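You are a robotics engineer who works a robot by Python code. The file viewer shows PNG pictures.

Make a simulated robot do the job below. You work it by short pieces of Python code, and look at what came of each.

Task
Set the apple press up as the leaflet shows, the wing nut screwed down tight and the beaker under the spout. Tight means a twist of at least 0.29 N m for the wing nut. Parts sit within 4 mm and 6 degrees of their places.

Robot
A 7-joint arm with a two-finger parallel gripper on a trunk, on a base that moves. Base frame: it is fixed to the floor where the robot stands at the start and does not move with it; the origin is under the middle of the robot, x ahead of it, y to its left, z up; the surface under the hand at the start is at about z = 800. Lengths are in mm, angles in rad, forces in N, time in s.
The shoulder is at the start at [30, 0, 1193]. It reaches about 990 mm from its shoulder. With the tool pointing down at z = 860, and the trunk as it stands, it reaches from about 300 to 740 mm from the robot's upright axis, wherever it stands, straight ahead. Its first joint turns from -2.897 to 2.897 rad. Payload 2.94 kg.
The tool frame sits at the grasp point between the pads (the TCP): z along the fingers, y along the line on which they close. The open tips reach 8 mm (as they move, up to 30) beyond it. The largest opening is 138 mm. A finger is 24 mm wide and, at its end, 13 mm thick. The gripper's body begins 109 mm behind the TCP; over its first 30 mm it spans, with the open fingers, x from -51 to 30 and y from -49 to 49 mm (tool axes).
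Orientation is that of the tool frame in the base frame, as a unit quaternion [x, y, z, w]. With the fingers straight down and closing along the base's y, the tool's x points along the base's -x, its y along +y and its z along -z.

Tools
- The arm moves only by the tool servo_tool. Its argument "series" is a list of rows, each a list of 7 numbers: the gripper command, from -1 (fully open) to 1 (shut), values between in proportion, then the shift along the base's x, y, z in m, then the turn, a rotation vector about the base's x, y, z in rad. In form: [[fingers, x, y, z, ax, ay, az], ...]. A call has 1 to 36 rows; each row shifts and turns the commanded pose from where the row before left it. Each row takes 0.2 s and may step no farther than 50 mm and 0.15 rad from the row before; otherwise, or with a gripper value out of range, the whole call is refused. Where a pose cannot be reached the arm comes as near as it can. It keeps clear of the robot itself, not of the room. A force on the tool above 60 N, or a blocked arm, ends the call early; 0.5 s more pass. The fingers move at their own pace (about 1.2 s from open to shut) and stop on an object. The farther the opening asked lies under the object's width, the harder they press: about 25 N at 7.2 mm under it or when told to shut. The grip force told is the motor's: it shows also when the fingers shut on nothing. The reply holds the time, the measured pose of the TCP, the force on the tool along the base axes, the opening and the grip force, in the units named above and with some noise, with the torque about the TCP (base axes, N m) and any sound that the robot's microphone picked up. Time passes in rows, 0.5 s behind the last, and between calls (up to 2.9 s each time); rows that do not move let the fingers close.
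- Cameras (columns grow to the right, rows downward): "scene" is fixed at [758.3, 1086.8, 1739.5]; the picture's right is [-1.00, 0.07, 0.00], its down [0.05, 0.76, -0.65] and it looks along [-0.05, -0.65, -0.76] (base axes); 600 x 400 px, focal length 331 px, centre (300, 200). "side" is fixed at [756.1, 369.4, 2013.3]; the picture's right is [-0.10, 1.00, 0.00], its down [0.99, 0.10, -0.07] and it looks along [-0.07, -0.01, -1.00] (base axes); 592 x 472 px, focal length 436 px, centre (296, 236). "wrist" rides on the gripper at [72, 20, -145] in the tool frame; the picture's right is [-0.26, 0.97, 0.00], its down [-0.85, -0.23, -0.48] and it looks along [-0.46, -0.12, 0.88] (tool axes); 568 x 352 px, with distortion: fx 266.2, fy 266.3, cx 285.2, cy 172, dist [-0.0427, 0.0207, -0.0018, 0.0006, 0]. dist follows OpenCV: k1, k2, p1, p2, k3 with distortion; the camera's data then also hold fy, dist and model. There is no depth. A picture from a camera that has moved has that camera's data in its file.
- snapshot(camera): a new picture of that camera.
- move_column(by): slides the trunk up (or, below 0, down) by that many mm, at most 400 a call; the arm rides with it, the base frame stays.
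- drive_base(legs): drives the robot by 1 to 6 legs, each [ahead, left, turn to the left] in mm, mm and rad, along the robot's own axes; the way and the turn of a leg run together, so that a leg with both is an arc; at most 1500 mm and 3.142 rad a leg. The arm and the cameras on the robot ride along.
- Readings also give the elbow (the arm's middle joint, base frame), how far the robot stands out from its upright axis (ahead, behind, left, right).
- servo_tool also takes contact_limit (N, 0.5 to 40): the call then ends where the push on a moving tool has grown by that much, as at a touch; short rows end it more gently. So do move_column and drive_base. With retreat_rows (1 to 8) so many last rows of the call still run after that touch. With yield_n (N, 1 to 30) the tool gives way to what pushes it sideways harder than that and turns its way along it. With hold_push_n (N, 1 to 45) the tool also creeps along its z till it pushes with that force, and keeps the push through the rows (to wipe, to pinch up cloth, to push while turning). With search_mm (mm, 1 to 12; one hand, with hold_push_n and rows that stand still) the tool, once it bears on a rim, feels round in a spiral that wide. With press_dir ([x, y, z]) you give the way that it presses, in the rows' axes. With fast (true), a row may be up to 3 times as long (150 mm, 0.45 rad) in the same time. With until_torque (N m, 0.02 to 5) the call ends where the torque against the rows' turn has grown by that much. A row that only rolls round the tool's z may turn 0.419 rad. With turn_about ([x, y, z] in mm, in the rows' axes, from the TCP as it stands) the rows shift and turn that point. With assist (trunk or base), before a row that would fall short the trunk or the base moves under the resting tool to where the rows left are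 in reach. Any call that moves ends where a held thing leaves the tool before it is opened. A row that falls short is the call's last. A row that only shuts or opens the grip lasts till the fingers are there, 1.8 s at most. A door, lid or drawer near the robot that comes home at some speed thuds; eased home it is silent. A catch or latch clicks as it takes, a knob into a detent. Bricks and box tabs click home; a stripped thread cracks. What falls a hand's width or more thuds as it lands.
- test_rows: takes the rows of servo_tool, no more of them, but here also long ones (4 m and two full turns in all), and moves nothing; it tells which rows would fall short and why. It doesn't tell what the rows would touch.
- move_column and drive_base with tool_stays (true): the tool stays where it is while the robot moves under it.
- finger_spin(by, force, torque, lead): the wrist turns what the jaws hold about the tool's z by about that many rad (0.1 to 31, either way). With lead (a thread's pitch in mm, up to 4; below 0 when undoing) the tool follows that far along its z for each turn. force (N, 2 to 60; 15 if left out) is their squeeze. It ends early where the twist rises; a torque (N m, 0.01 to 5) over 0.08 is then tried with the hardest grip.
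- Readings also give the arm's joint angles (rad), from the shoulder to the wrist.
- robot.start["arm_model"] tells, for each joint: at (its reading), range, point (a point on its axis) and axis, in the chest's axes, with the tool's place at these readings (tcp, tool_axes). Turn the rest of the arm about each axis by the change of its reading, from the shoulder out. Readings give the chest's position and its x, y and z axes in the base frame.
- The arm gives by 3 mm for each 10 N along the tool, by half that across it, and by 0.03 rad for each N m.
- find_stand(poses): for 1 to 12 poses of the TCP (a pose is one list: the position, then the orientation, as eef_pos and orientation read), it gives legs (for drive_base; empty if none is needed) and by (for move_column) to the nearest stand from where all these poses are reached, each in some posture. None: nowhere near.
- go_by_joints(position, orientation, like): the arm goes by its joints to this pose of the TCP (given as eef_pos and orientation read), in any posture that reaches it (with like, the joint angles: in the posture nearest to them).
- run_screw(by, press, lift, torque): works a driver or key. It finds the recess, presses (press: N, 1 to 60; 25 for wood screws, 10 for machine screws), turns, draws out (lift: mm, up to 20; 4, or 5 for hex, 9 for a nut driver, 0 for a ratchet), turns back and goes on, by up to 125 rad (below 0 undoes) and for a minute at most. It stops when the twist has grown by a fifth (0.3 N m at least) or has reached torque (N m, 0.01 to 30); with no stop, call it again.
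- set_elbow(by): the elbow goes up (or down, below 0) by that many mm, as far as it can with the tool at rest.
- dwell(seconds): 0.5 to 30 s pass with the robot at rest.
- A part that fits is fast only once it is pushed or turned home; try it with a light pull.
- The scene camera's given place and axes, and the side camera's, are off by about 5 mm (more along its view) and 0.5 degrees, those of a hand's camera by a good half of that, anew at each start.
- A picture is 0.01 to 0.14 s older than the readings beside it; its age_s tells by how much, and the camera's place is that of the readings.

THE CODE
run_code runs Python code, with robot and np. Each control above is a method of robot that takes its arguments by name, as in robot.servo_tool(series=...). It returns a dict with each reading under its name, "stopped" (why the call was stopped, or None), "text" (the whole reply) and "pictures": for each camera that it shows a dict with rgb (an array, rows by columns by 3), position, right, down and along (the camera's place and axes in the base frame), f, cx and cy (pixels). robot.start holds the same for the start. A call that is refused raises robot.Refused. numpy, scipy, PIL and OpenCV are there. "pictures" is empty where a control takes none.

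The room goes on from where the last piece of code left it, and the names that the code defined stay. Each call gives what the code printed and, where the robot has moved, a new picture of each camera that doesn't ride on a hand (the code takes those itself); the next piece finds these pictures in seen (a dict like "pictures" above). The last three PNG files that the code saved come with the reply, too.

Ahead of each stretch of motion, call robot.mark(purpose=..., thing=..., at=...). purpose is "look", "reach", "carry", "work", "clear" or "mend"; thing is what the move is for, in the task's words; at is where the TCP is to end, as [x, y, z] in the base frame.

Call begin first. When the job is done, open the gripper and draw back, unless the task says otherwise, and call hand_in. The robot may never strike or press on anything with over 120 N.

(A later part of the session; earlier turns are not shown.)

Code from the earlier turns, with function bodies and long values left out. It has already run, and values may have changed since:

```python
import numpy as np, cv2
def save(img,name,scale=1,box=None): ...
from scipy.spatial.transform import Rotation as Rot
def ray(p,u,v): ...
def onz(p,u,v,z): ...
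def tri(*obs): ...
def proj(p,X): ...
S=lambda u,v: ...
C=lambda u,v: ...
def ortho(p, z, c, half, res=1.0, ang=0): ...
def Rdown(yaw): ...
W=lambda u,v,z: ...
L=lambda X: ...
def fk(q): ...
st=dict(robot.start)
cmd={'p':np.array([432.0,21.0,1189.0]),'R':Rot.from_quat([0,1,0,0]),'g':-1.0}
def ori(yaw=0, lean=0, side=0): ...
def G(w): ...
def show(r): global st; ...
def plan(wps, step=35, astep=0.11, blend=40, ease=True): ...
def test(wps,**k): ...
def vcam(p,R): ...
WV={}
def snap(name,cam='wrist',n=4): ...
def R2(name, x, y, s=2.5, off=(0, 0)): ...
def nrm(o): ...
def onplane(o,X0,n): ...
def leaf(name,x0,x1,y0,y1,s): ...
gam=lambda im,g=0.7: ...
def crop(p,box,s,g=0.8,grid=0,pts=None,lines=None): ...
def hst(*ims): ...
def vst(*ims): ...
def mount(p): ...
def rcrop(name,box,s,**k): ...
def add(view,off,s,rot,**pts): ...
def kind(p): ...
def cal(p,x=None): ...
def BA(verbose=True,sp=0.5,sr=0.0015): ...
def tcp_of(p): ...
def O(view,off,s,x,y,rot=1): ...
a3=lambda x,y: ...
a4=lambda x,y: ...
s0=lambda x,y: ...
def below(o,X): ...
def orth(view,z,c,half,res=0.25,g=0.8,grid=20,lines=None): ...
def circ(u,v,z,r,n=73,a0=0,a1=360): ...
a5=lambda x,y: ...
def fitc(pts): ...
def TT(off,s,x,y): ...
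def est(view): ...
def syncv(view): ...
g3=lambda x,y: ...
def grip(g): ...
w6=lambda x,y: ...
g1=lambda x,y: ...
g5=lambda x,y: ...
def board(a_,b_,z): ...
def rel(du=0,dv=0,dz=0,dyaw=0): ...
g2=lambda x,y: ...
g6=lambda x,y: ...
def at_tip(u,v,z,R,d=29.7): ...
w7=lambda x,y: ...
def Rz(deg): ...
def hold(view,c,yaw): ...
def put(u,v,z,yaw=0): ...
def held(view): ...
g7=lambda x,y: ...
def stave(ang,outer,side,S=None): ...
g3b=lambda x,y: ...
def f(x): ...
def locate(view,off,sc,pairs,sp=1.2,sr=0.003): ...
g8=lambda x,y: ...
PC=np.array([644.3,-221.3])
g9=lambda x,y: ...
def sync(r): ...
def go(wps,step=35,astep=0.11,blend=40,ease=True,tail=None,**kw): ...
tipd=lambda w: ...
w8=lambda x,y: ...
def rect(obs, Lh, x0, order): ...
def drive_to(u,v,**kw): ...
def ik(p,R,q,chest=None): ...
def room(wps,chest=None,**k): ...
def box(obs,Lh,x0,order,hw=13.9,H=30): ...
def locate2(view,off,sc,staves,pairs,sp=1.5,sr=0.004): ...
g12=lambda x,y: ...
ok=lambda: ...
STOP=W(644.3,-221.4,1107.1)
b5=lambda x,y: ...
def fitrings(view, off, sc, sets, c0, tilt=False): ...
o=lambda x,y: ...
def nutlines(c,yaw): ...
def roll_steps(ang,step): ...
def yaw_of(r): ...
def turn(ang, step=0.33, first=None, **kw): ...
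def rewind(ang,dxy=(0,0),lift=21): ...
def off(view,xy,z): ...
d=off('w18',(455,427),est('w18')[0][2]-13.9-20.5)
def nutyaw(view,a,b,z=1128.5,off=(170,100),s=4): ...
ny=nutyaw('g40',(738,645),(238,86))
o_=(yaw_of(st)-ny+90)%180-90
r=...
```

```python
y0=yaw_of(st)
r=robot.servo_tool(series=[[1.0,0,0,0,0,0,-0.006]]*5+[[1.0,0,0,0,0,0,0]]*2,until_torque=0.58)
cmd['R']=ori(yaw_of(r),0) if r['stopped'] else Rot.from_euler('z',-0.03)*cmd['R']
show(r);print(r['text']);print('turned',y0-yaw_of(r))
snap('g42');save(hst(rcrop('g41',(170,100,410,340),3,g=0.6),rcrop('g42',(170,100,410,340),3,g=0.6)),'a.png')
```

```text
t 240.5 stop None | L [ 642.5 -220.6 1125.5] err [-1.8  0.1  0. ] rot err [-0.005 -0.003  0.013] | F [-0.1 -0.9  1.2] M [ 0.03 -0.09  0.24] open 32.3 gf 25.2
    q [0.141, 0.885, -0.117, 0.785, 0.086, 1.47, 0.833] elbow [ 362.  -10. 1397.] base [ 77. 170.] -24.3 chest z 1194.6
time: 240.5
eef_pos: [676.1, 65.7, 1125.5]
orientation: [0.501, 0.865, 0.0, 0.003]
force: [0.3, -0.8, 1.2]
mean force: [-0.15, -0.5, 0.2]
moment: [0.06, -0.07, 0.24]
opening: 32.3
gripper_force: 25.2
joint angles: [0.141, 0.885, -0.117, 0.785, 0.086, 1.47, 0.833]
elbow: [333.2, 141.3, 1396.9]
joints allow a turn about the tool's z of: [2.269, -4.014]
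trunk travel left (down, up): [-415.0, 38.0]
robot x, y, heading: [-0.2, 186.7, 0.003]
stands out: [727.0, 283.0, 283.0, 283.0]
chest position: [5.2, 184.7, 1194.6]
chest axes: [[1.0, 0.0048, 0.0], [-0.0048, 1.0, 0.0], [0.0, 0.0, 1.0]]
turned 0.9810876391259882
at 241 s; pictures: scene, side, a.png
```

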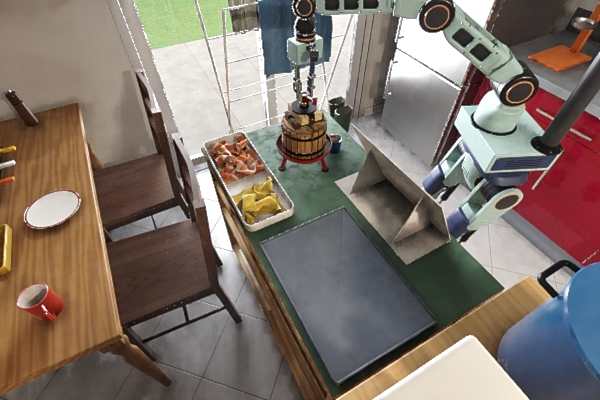

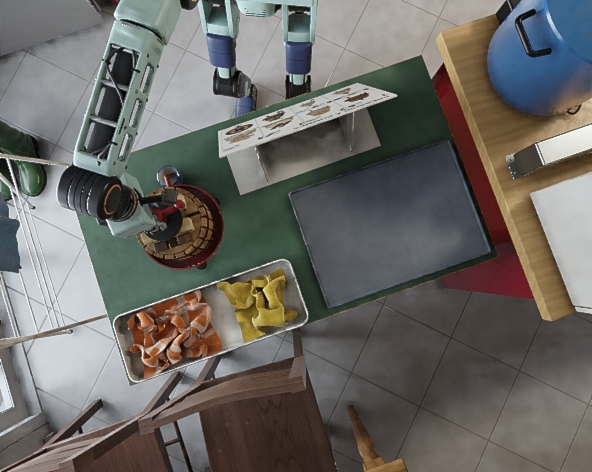

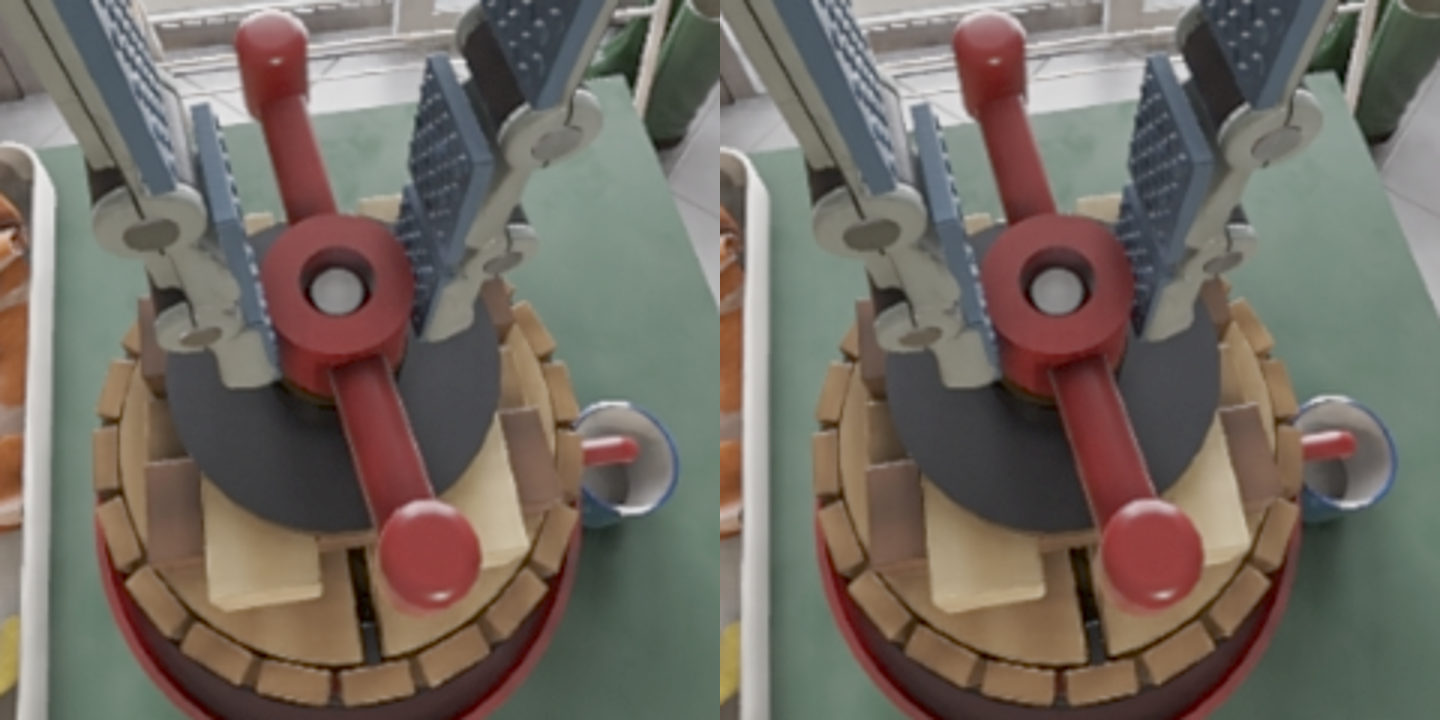

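```python
for i in range(6):
    y1=yaw_of(st)
    r=robot.servo_tool(series=[[1.0,0,0,0,0,0,-0.007]]*3,until_torque=max(0.05,0.6-st['moment'][2]))
    cmd['R']=ori(yaw_of(r),0) if r['stopped'] else Rot.from_euler('z',-0.021)*cmd['R']
    show(r);print('   yaw',round(yaw_of(r),2),'step',round(y1-yaw_of(r),2),[l for l in r['text'].split('\n') if 'heard' in l])
    if r['stopped'] or r['moment'][2]>=0.43: break
snap('g43');save(hst(rcrop('g42',(170,100,410,340),3,g=0.6),rcrop('g43',(170,100,410,340),3,g=0.6)),'a.png')
```

```text
t 241.7 stop None | L [ 642.5 -220.6 1125.5] err [-1.8  0.1  0. ] rot err [-0.007 -0.     0.018] | F [-0.9 -0.5 -0.2] M [0.02 0.   0.45] open 32.3 gf 25.0
    q [0.14, 0.885, -0.119, 0.785, 0.087, 1.471, 0.848] elbow [ 362.  -10. 1397.] base [ 77. 170.] -24.3 chest z 1194.6
   yaw -85.58 step 0.92 []
at 242 s; pictures: scene, side, a.png
```

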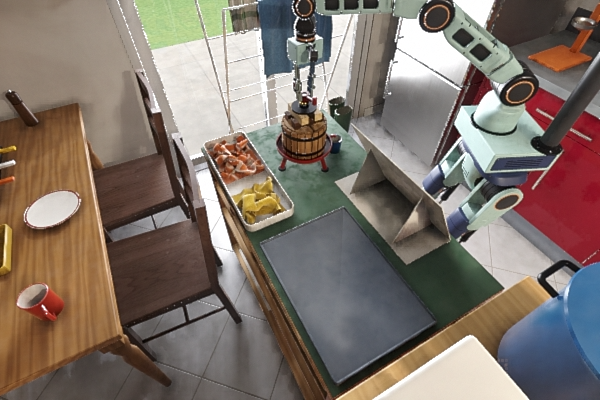

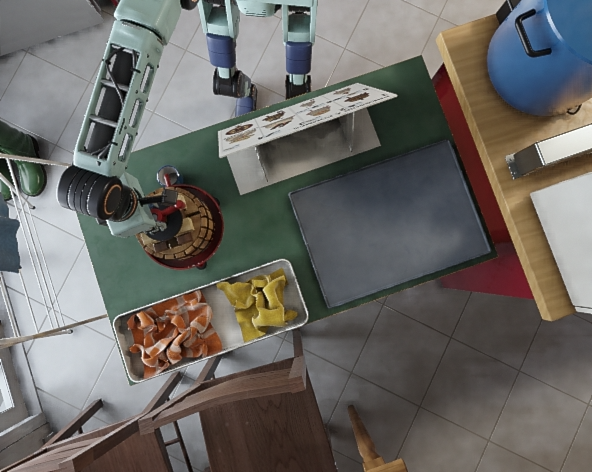

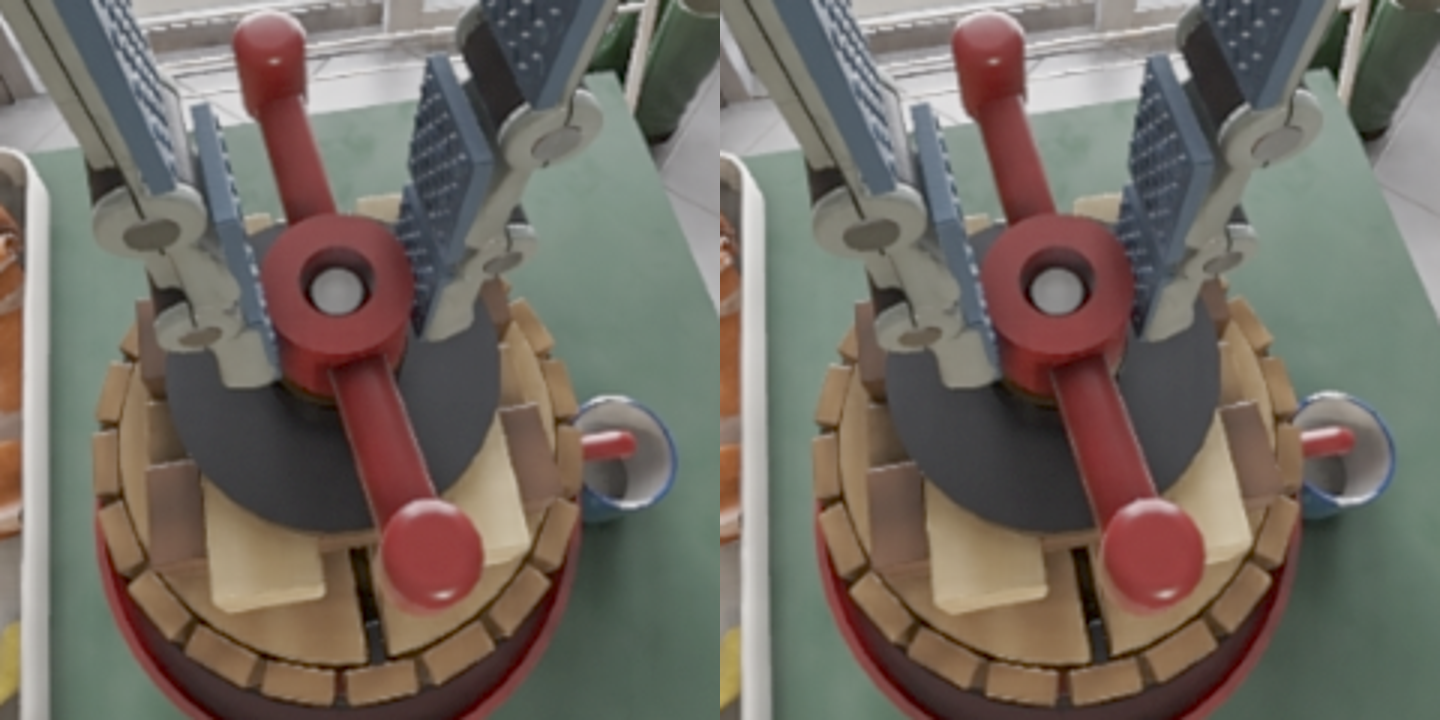

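```python
sv=[((0,1,-1),(122,577)),((0,1,1),(127,657)),((18,1,-1),(129,673)),((18,1,1),(165,766)),((36,1,-1),(168,777)),((36,1,1),(230,857)),((54,1,-1),(240,867)),((54,1,1),(329,919)),((72,1,-1),(343,924)),((72,1,1),(442,940)),((90,1,-1),(457,940)),((90,1,1),(555,922)),((108,1,-1),(570,915)),((108,1,1),(656,861)),((126,1,-1),(668,851)),((126,1,1),(728,776)),((144,1,-1),(735,765)),((144,1,1),(770,683)),((342,1,1),(127,553)),((342,1,-1),(147,481))]
locate2('g41',(170,100),4,sv,[(STOP,(449,388))]*2)
ny=nutyaw('g41',(574,737),(363,58),1127.5)
o=lambda x,y:O('g41',(170,100),4,x,y)
print('far light end',[L(onz(*o(*p),1055.3)).round(1) for p in [(277,797),(429,780)]],'near light corner',L(onz(*o(707,729),1055.3)).round(1))
print('dark2 ends',[L(onz(*o(*p),1033.5)).round(1) for p in [(193,617),(197,750),(712,544),(747,667)]])
```

```text
located g41 [ 2.6 -1.  -0.1 -4.8 -4.6  6.7] [ 0.93 -0.47 -0.74] rms 0.7 [ 0.1 -0.6  0.1 -0.6] TCP [ 644.1 -220.4 1126.4]
nut yaw -83.7 span 118.3 mid [ 644.2 -220.3 1127.5]
far light end [array([ 685.2, -167.8, 1055.3]), array([ 656.7, -166.3, 1055.3])] near light corner [ 602.7 -166.7 1055.3]
dark2 ends [array([ 703.5, -209.6, 1033.5]), array([ 703.9, -181.6, 1033.5]), array([ 585.3, -207.6, 1033.5]), array([ 585.2, -179.8, 1033.5])]
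at 242 s; pictures: none, as the robot has not moved
```

```python
robot.mark(purpose='clear',thing='wing nut',at=list(W(570,-120,1270)))
r=grip(G(50))
r=go([rel(0,0,50)+(G(50),),(W(570,-120,1270),ori(-60,0),G(120))],blend=15)
snap('wf');snap('sidef','side',6);snap('scenef','scene',6)
save(rcrop('wf',(140,120,440,352),4.5,g=0.7),'a.png')
save(vst(hst(crop(WV['side0'],(120,155,240,280),5),crop(WV['sidef'],(120,155,240,280),5)),hst(crop(WV['scene0'],(260,80,360,180),6),crop(WV['scenef'],(260,80,360,180),6))),'b.png')
df=lambda a,b:np.clip(np.abs(WV[a]['rgb'].astype(int)-WV[b]['rgb'])*3,0,255).astype(np.uint8)
save(hst(df('side0','sidef'),df('scene0','scenef')),'c.png',1.2)
```

```text
t 242.5 stop None | L [ 642.5 -220.6 1125.5] err [-1.8  0.1  0. ] rot err [-0.007 -0.    -0.003] | F [-0.3 -0.5  0.4] M [-0.   -0.01 -0.02] open 50.0 gf 0.1
    q [0.138, 0.885, -0.122, 0.785, 0.091, 1.471, 0.864] elbow [ 362.   -8. 1397.] base [ 77. 170.] -24.3 chest z 1194.6
t 244.6 stop None | L [ 568.6 -119.  1271.1] err [-1.4  1.   1.1] rot err [-0.004 -0.002  0.002] | F [ 0.8  0.2 -0.1] M [0.03 0.03 0.02] open 120.2 gf 0.1
    q [0.084, 0.438, -0.047, 1.126, 0.019, 1.573, 0.496] elbow [ 267.   62. 1504.] base [ 77. 170.] -24.3 chest z 1194.6
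at 245 s; pictures: scene, side, a.png, b.png, c.png
```

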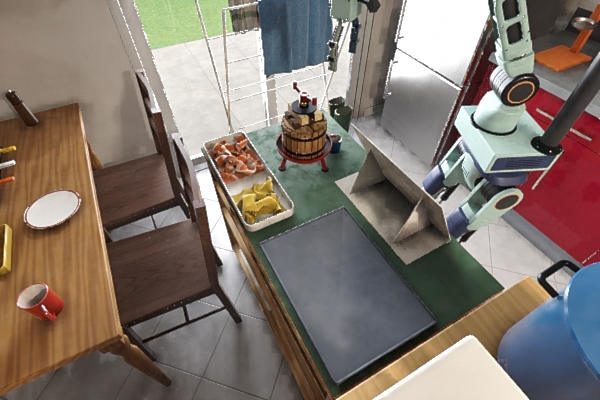

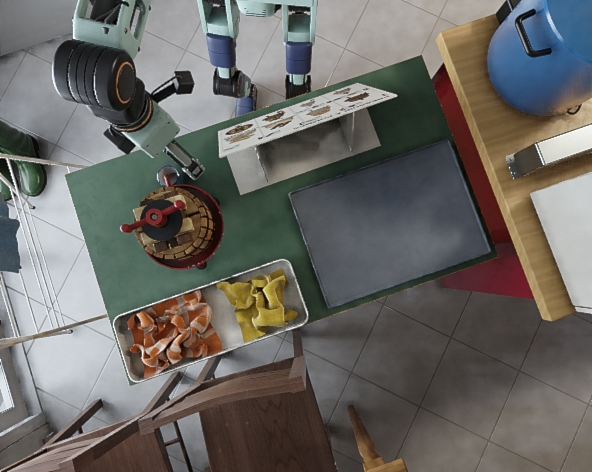

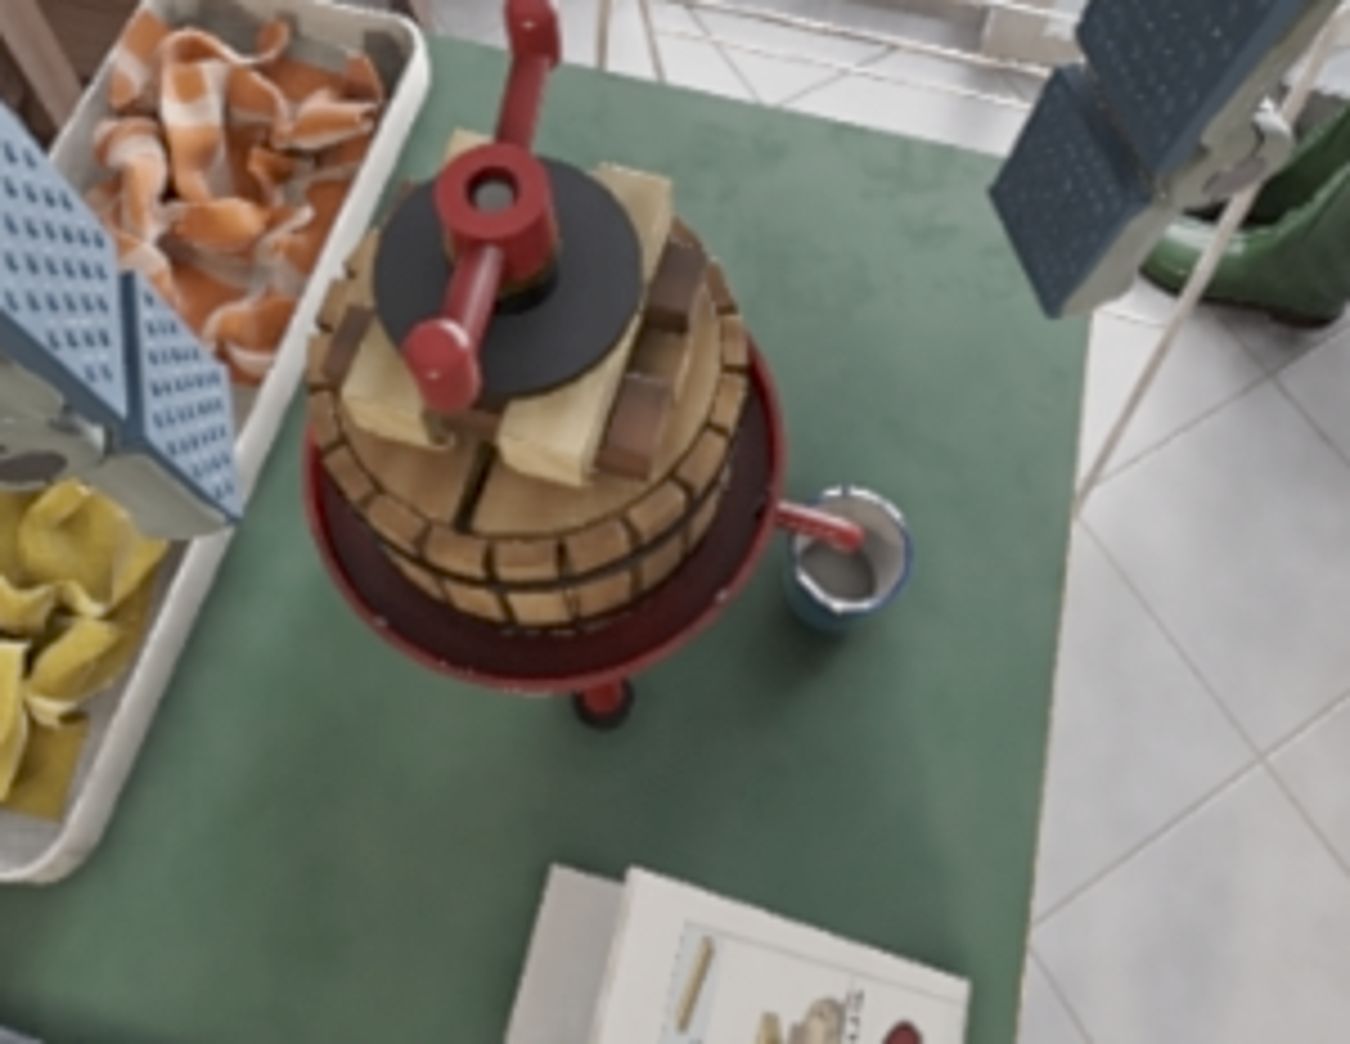

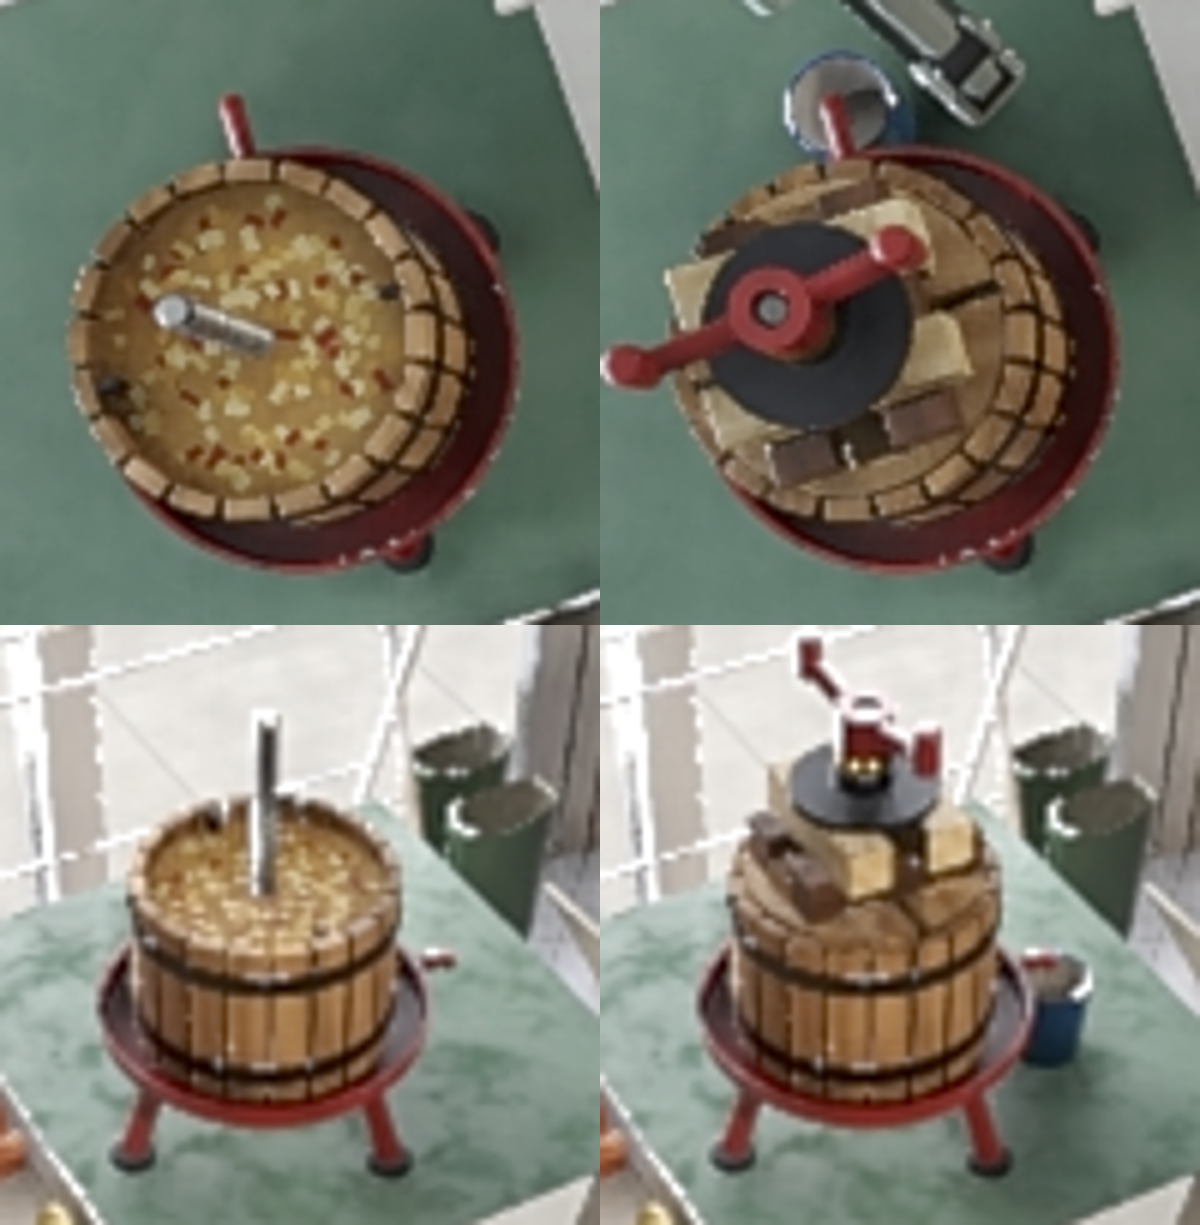

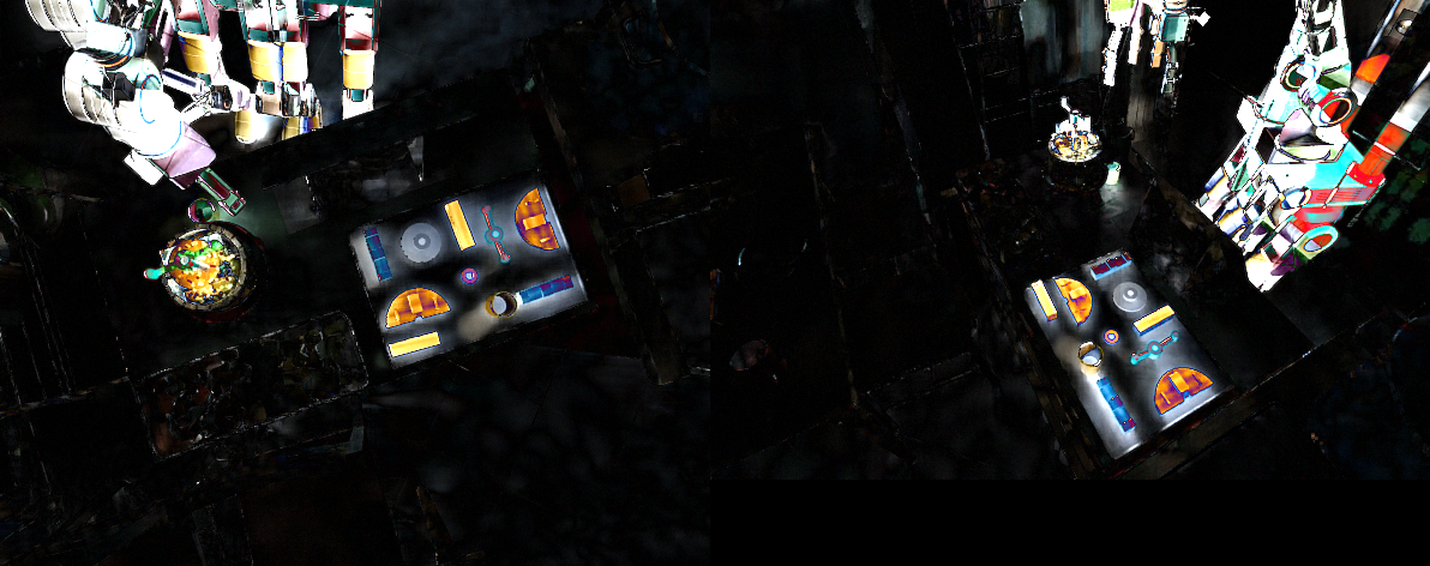

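Request:
hand_in()

```text
Handed in.
```

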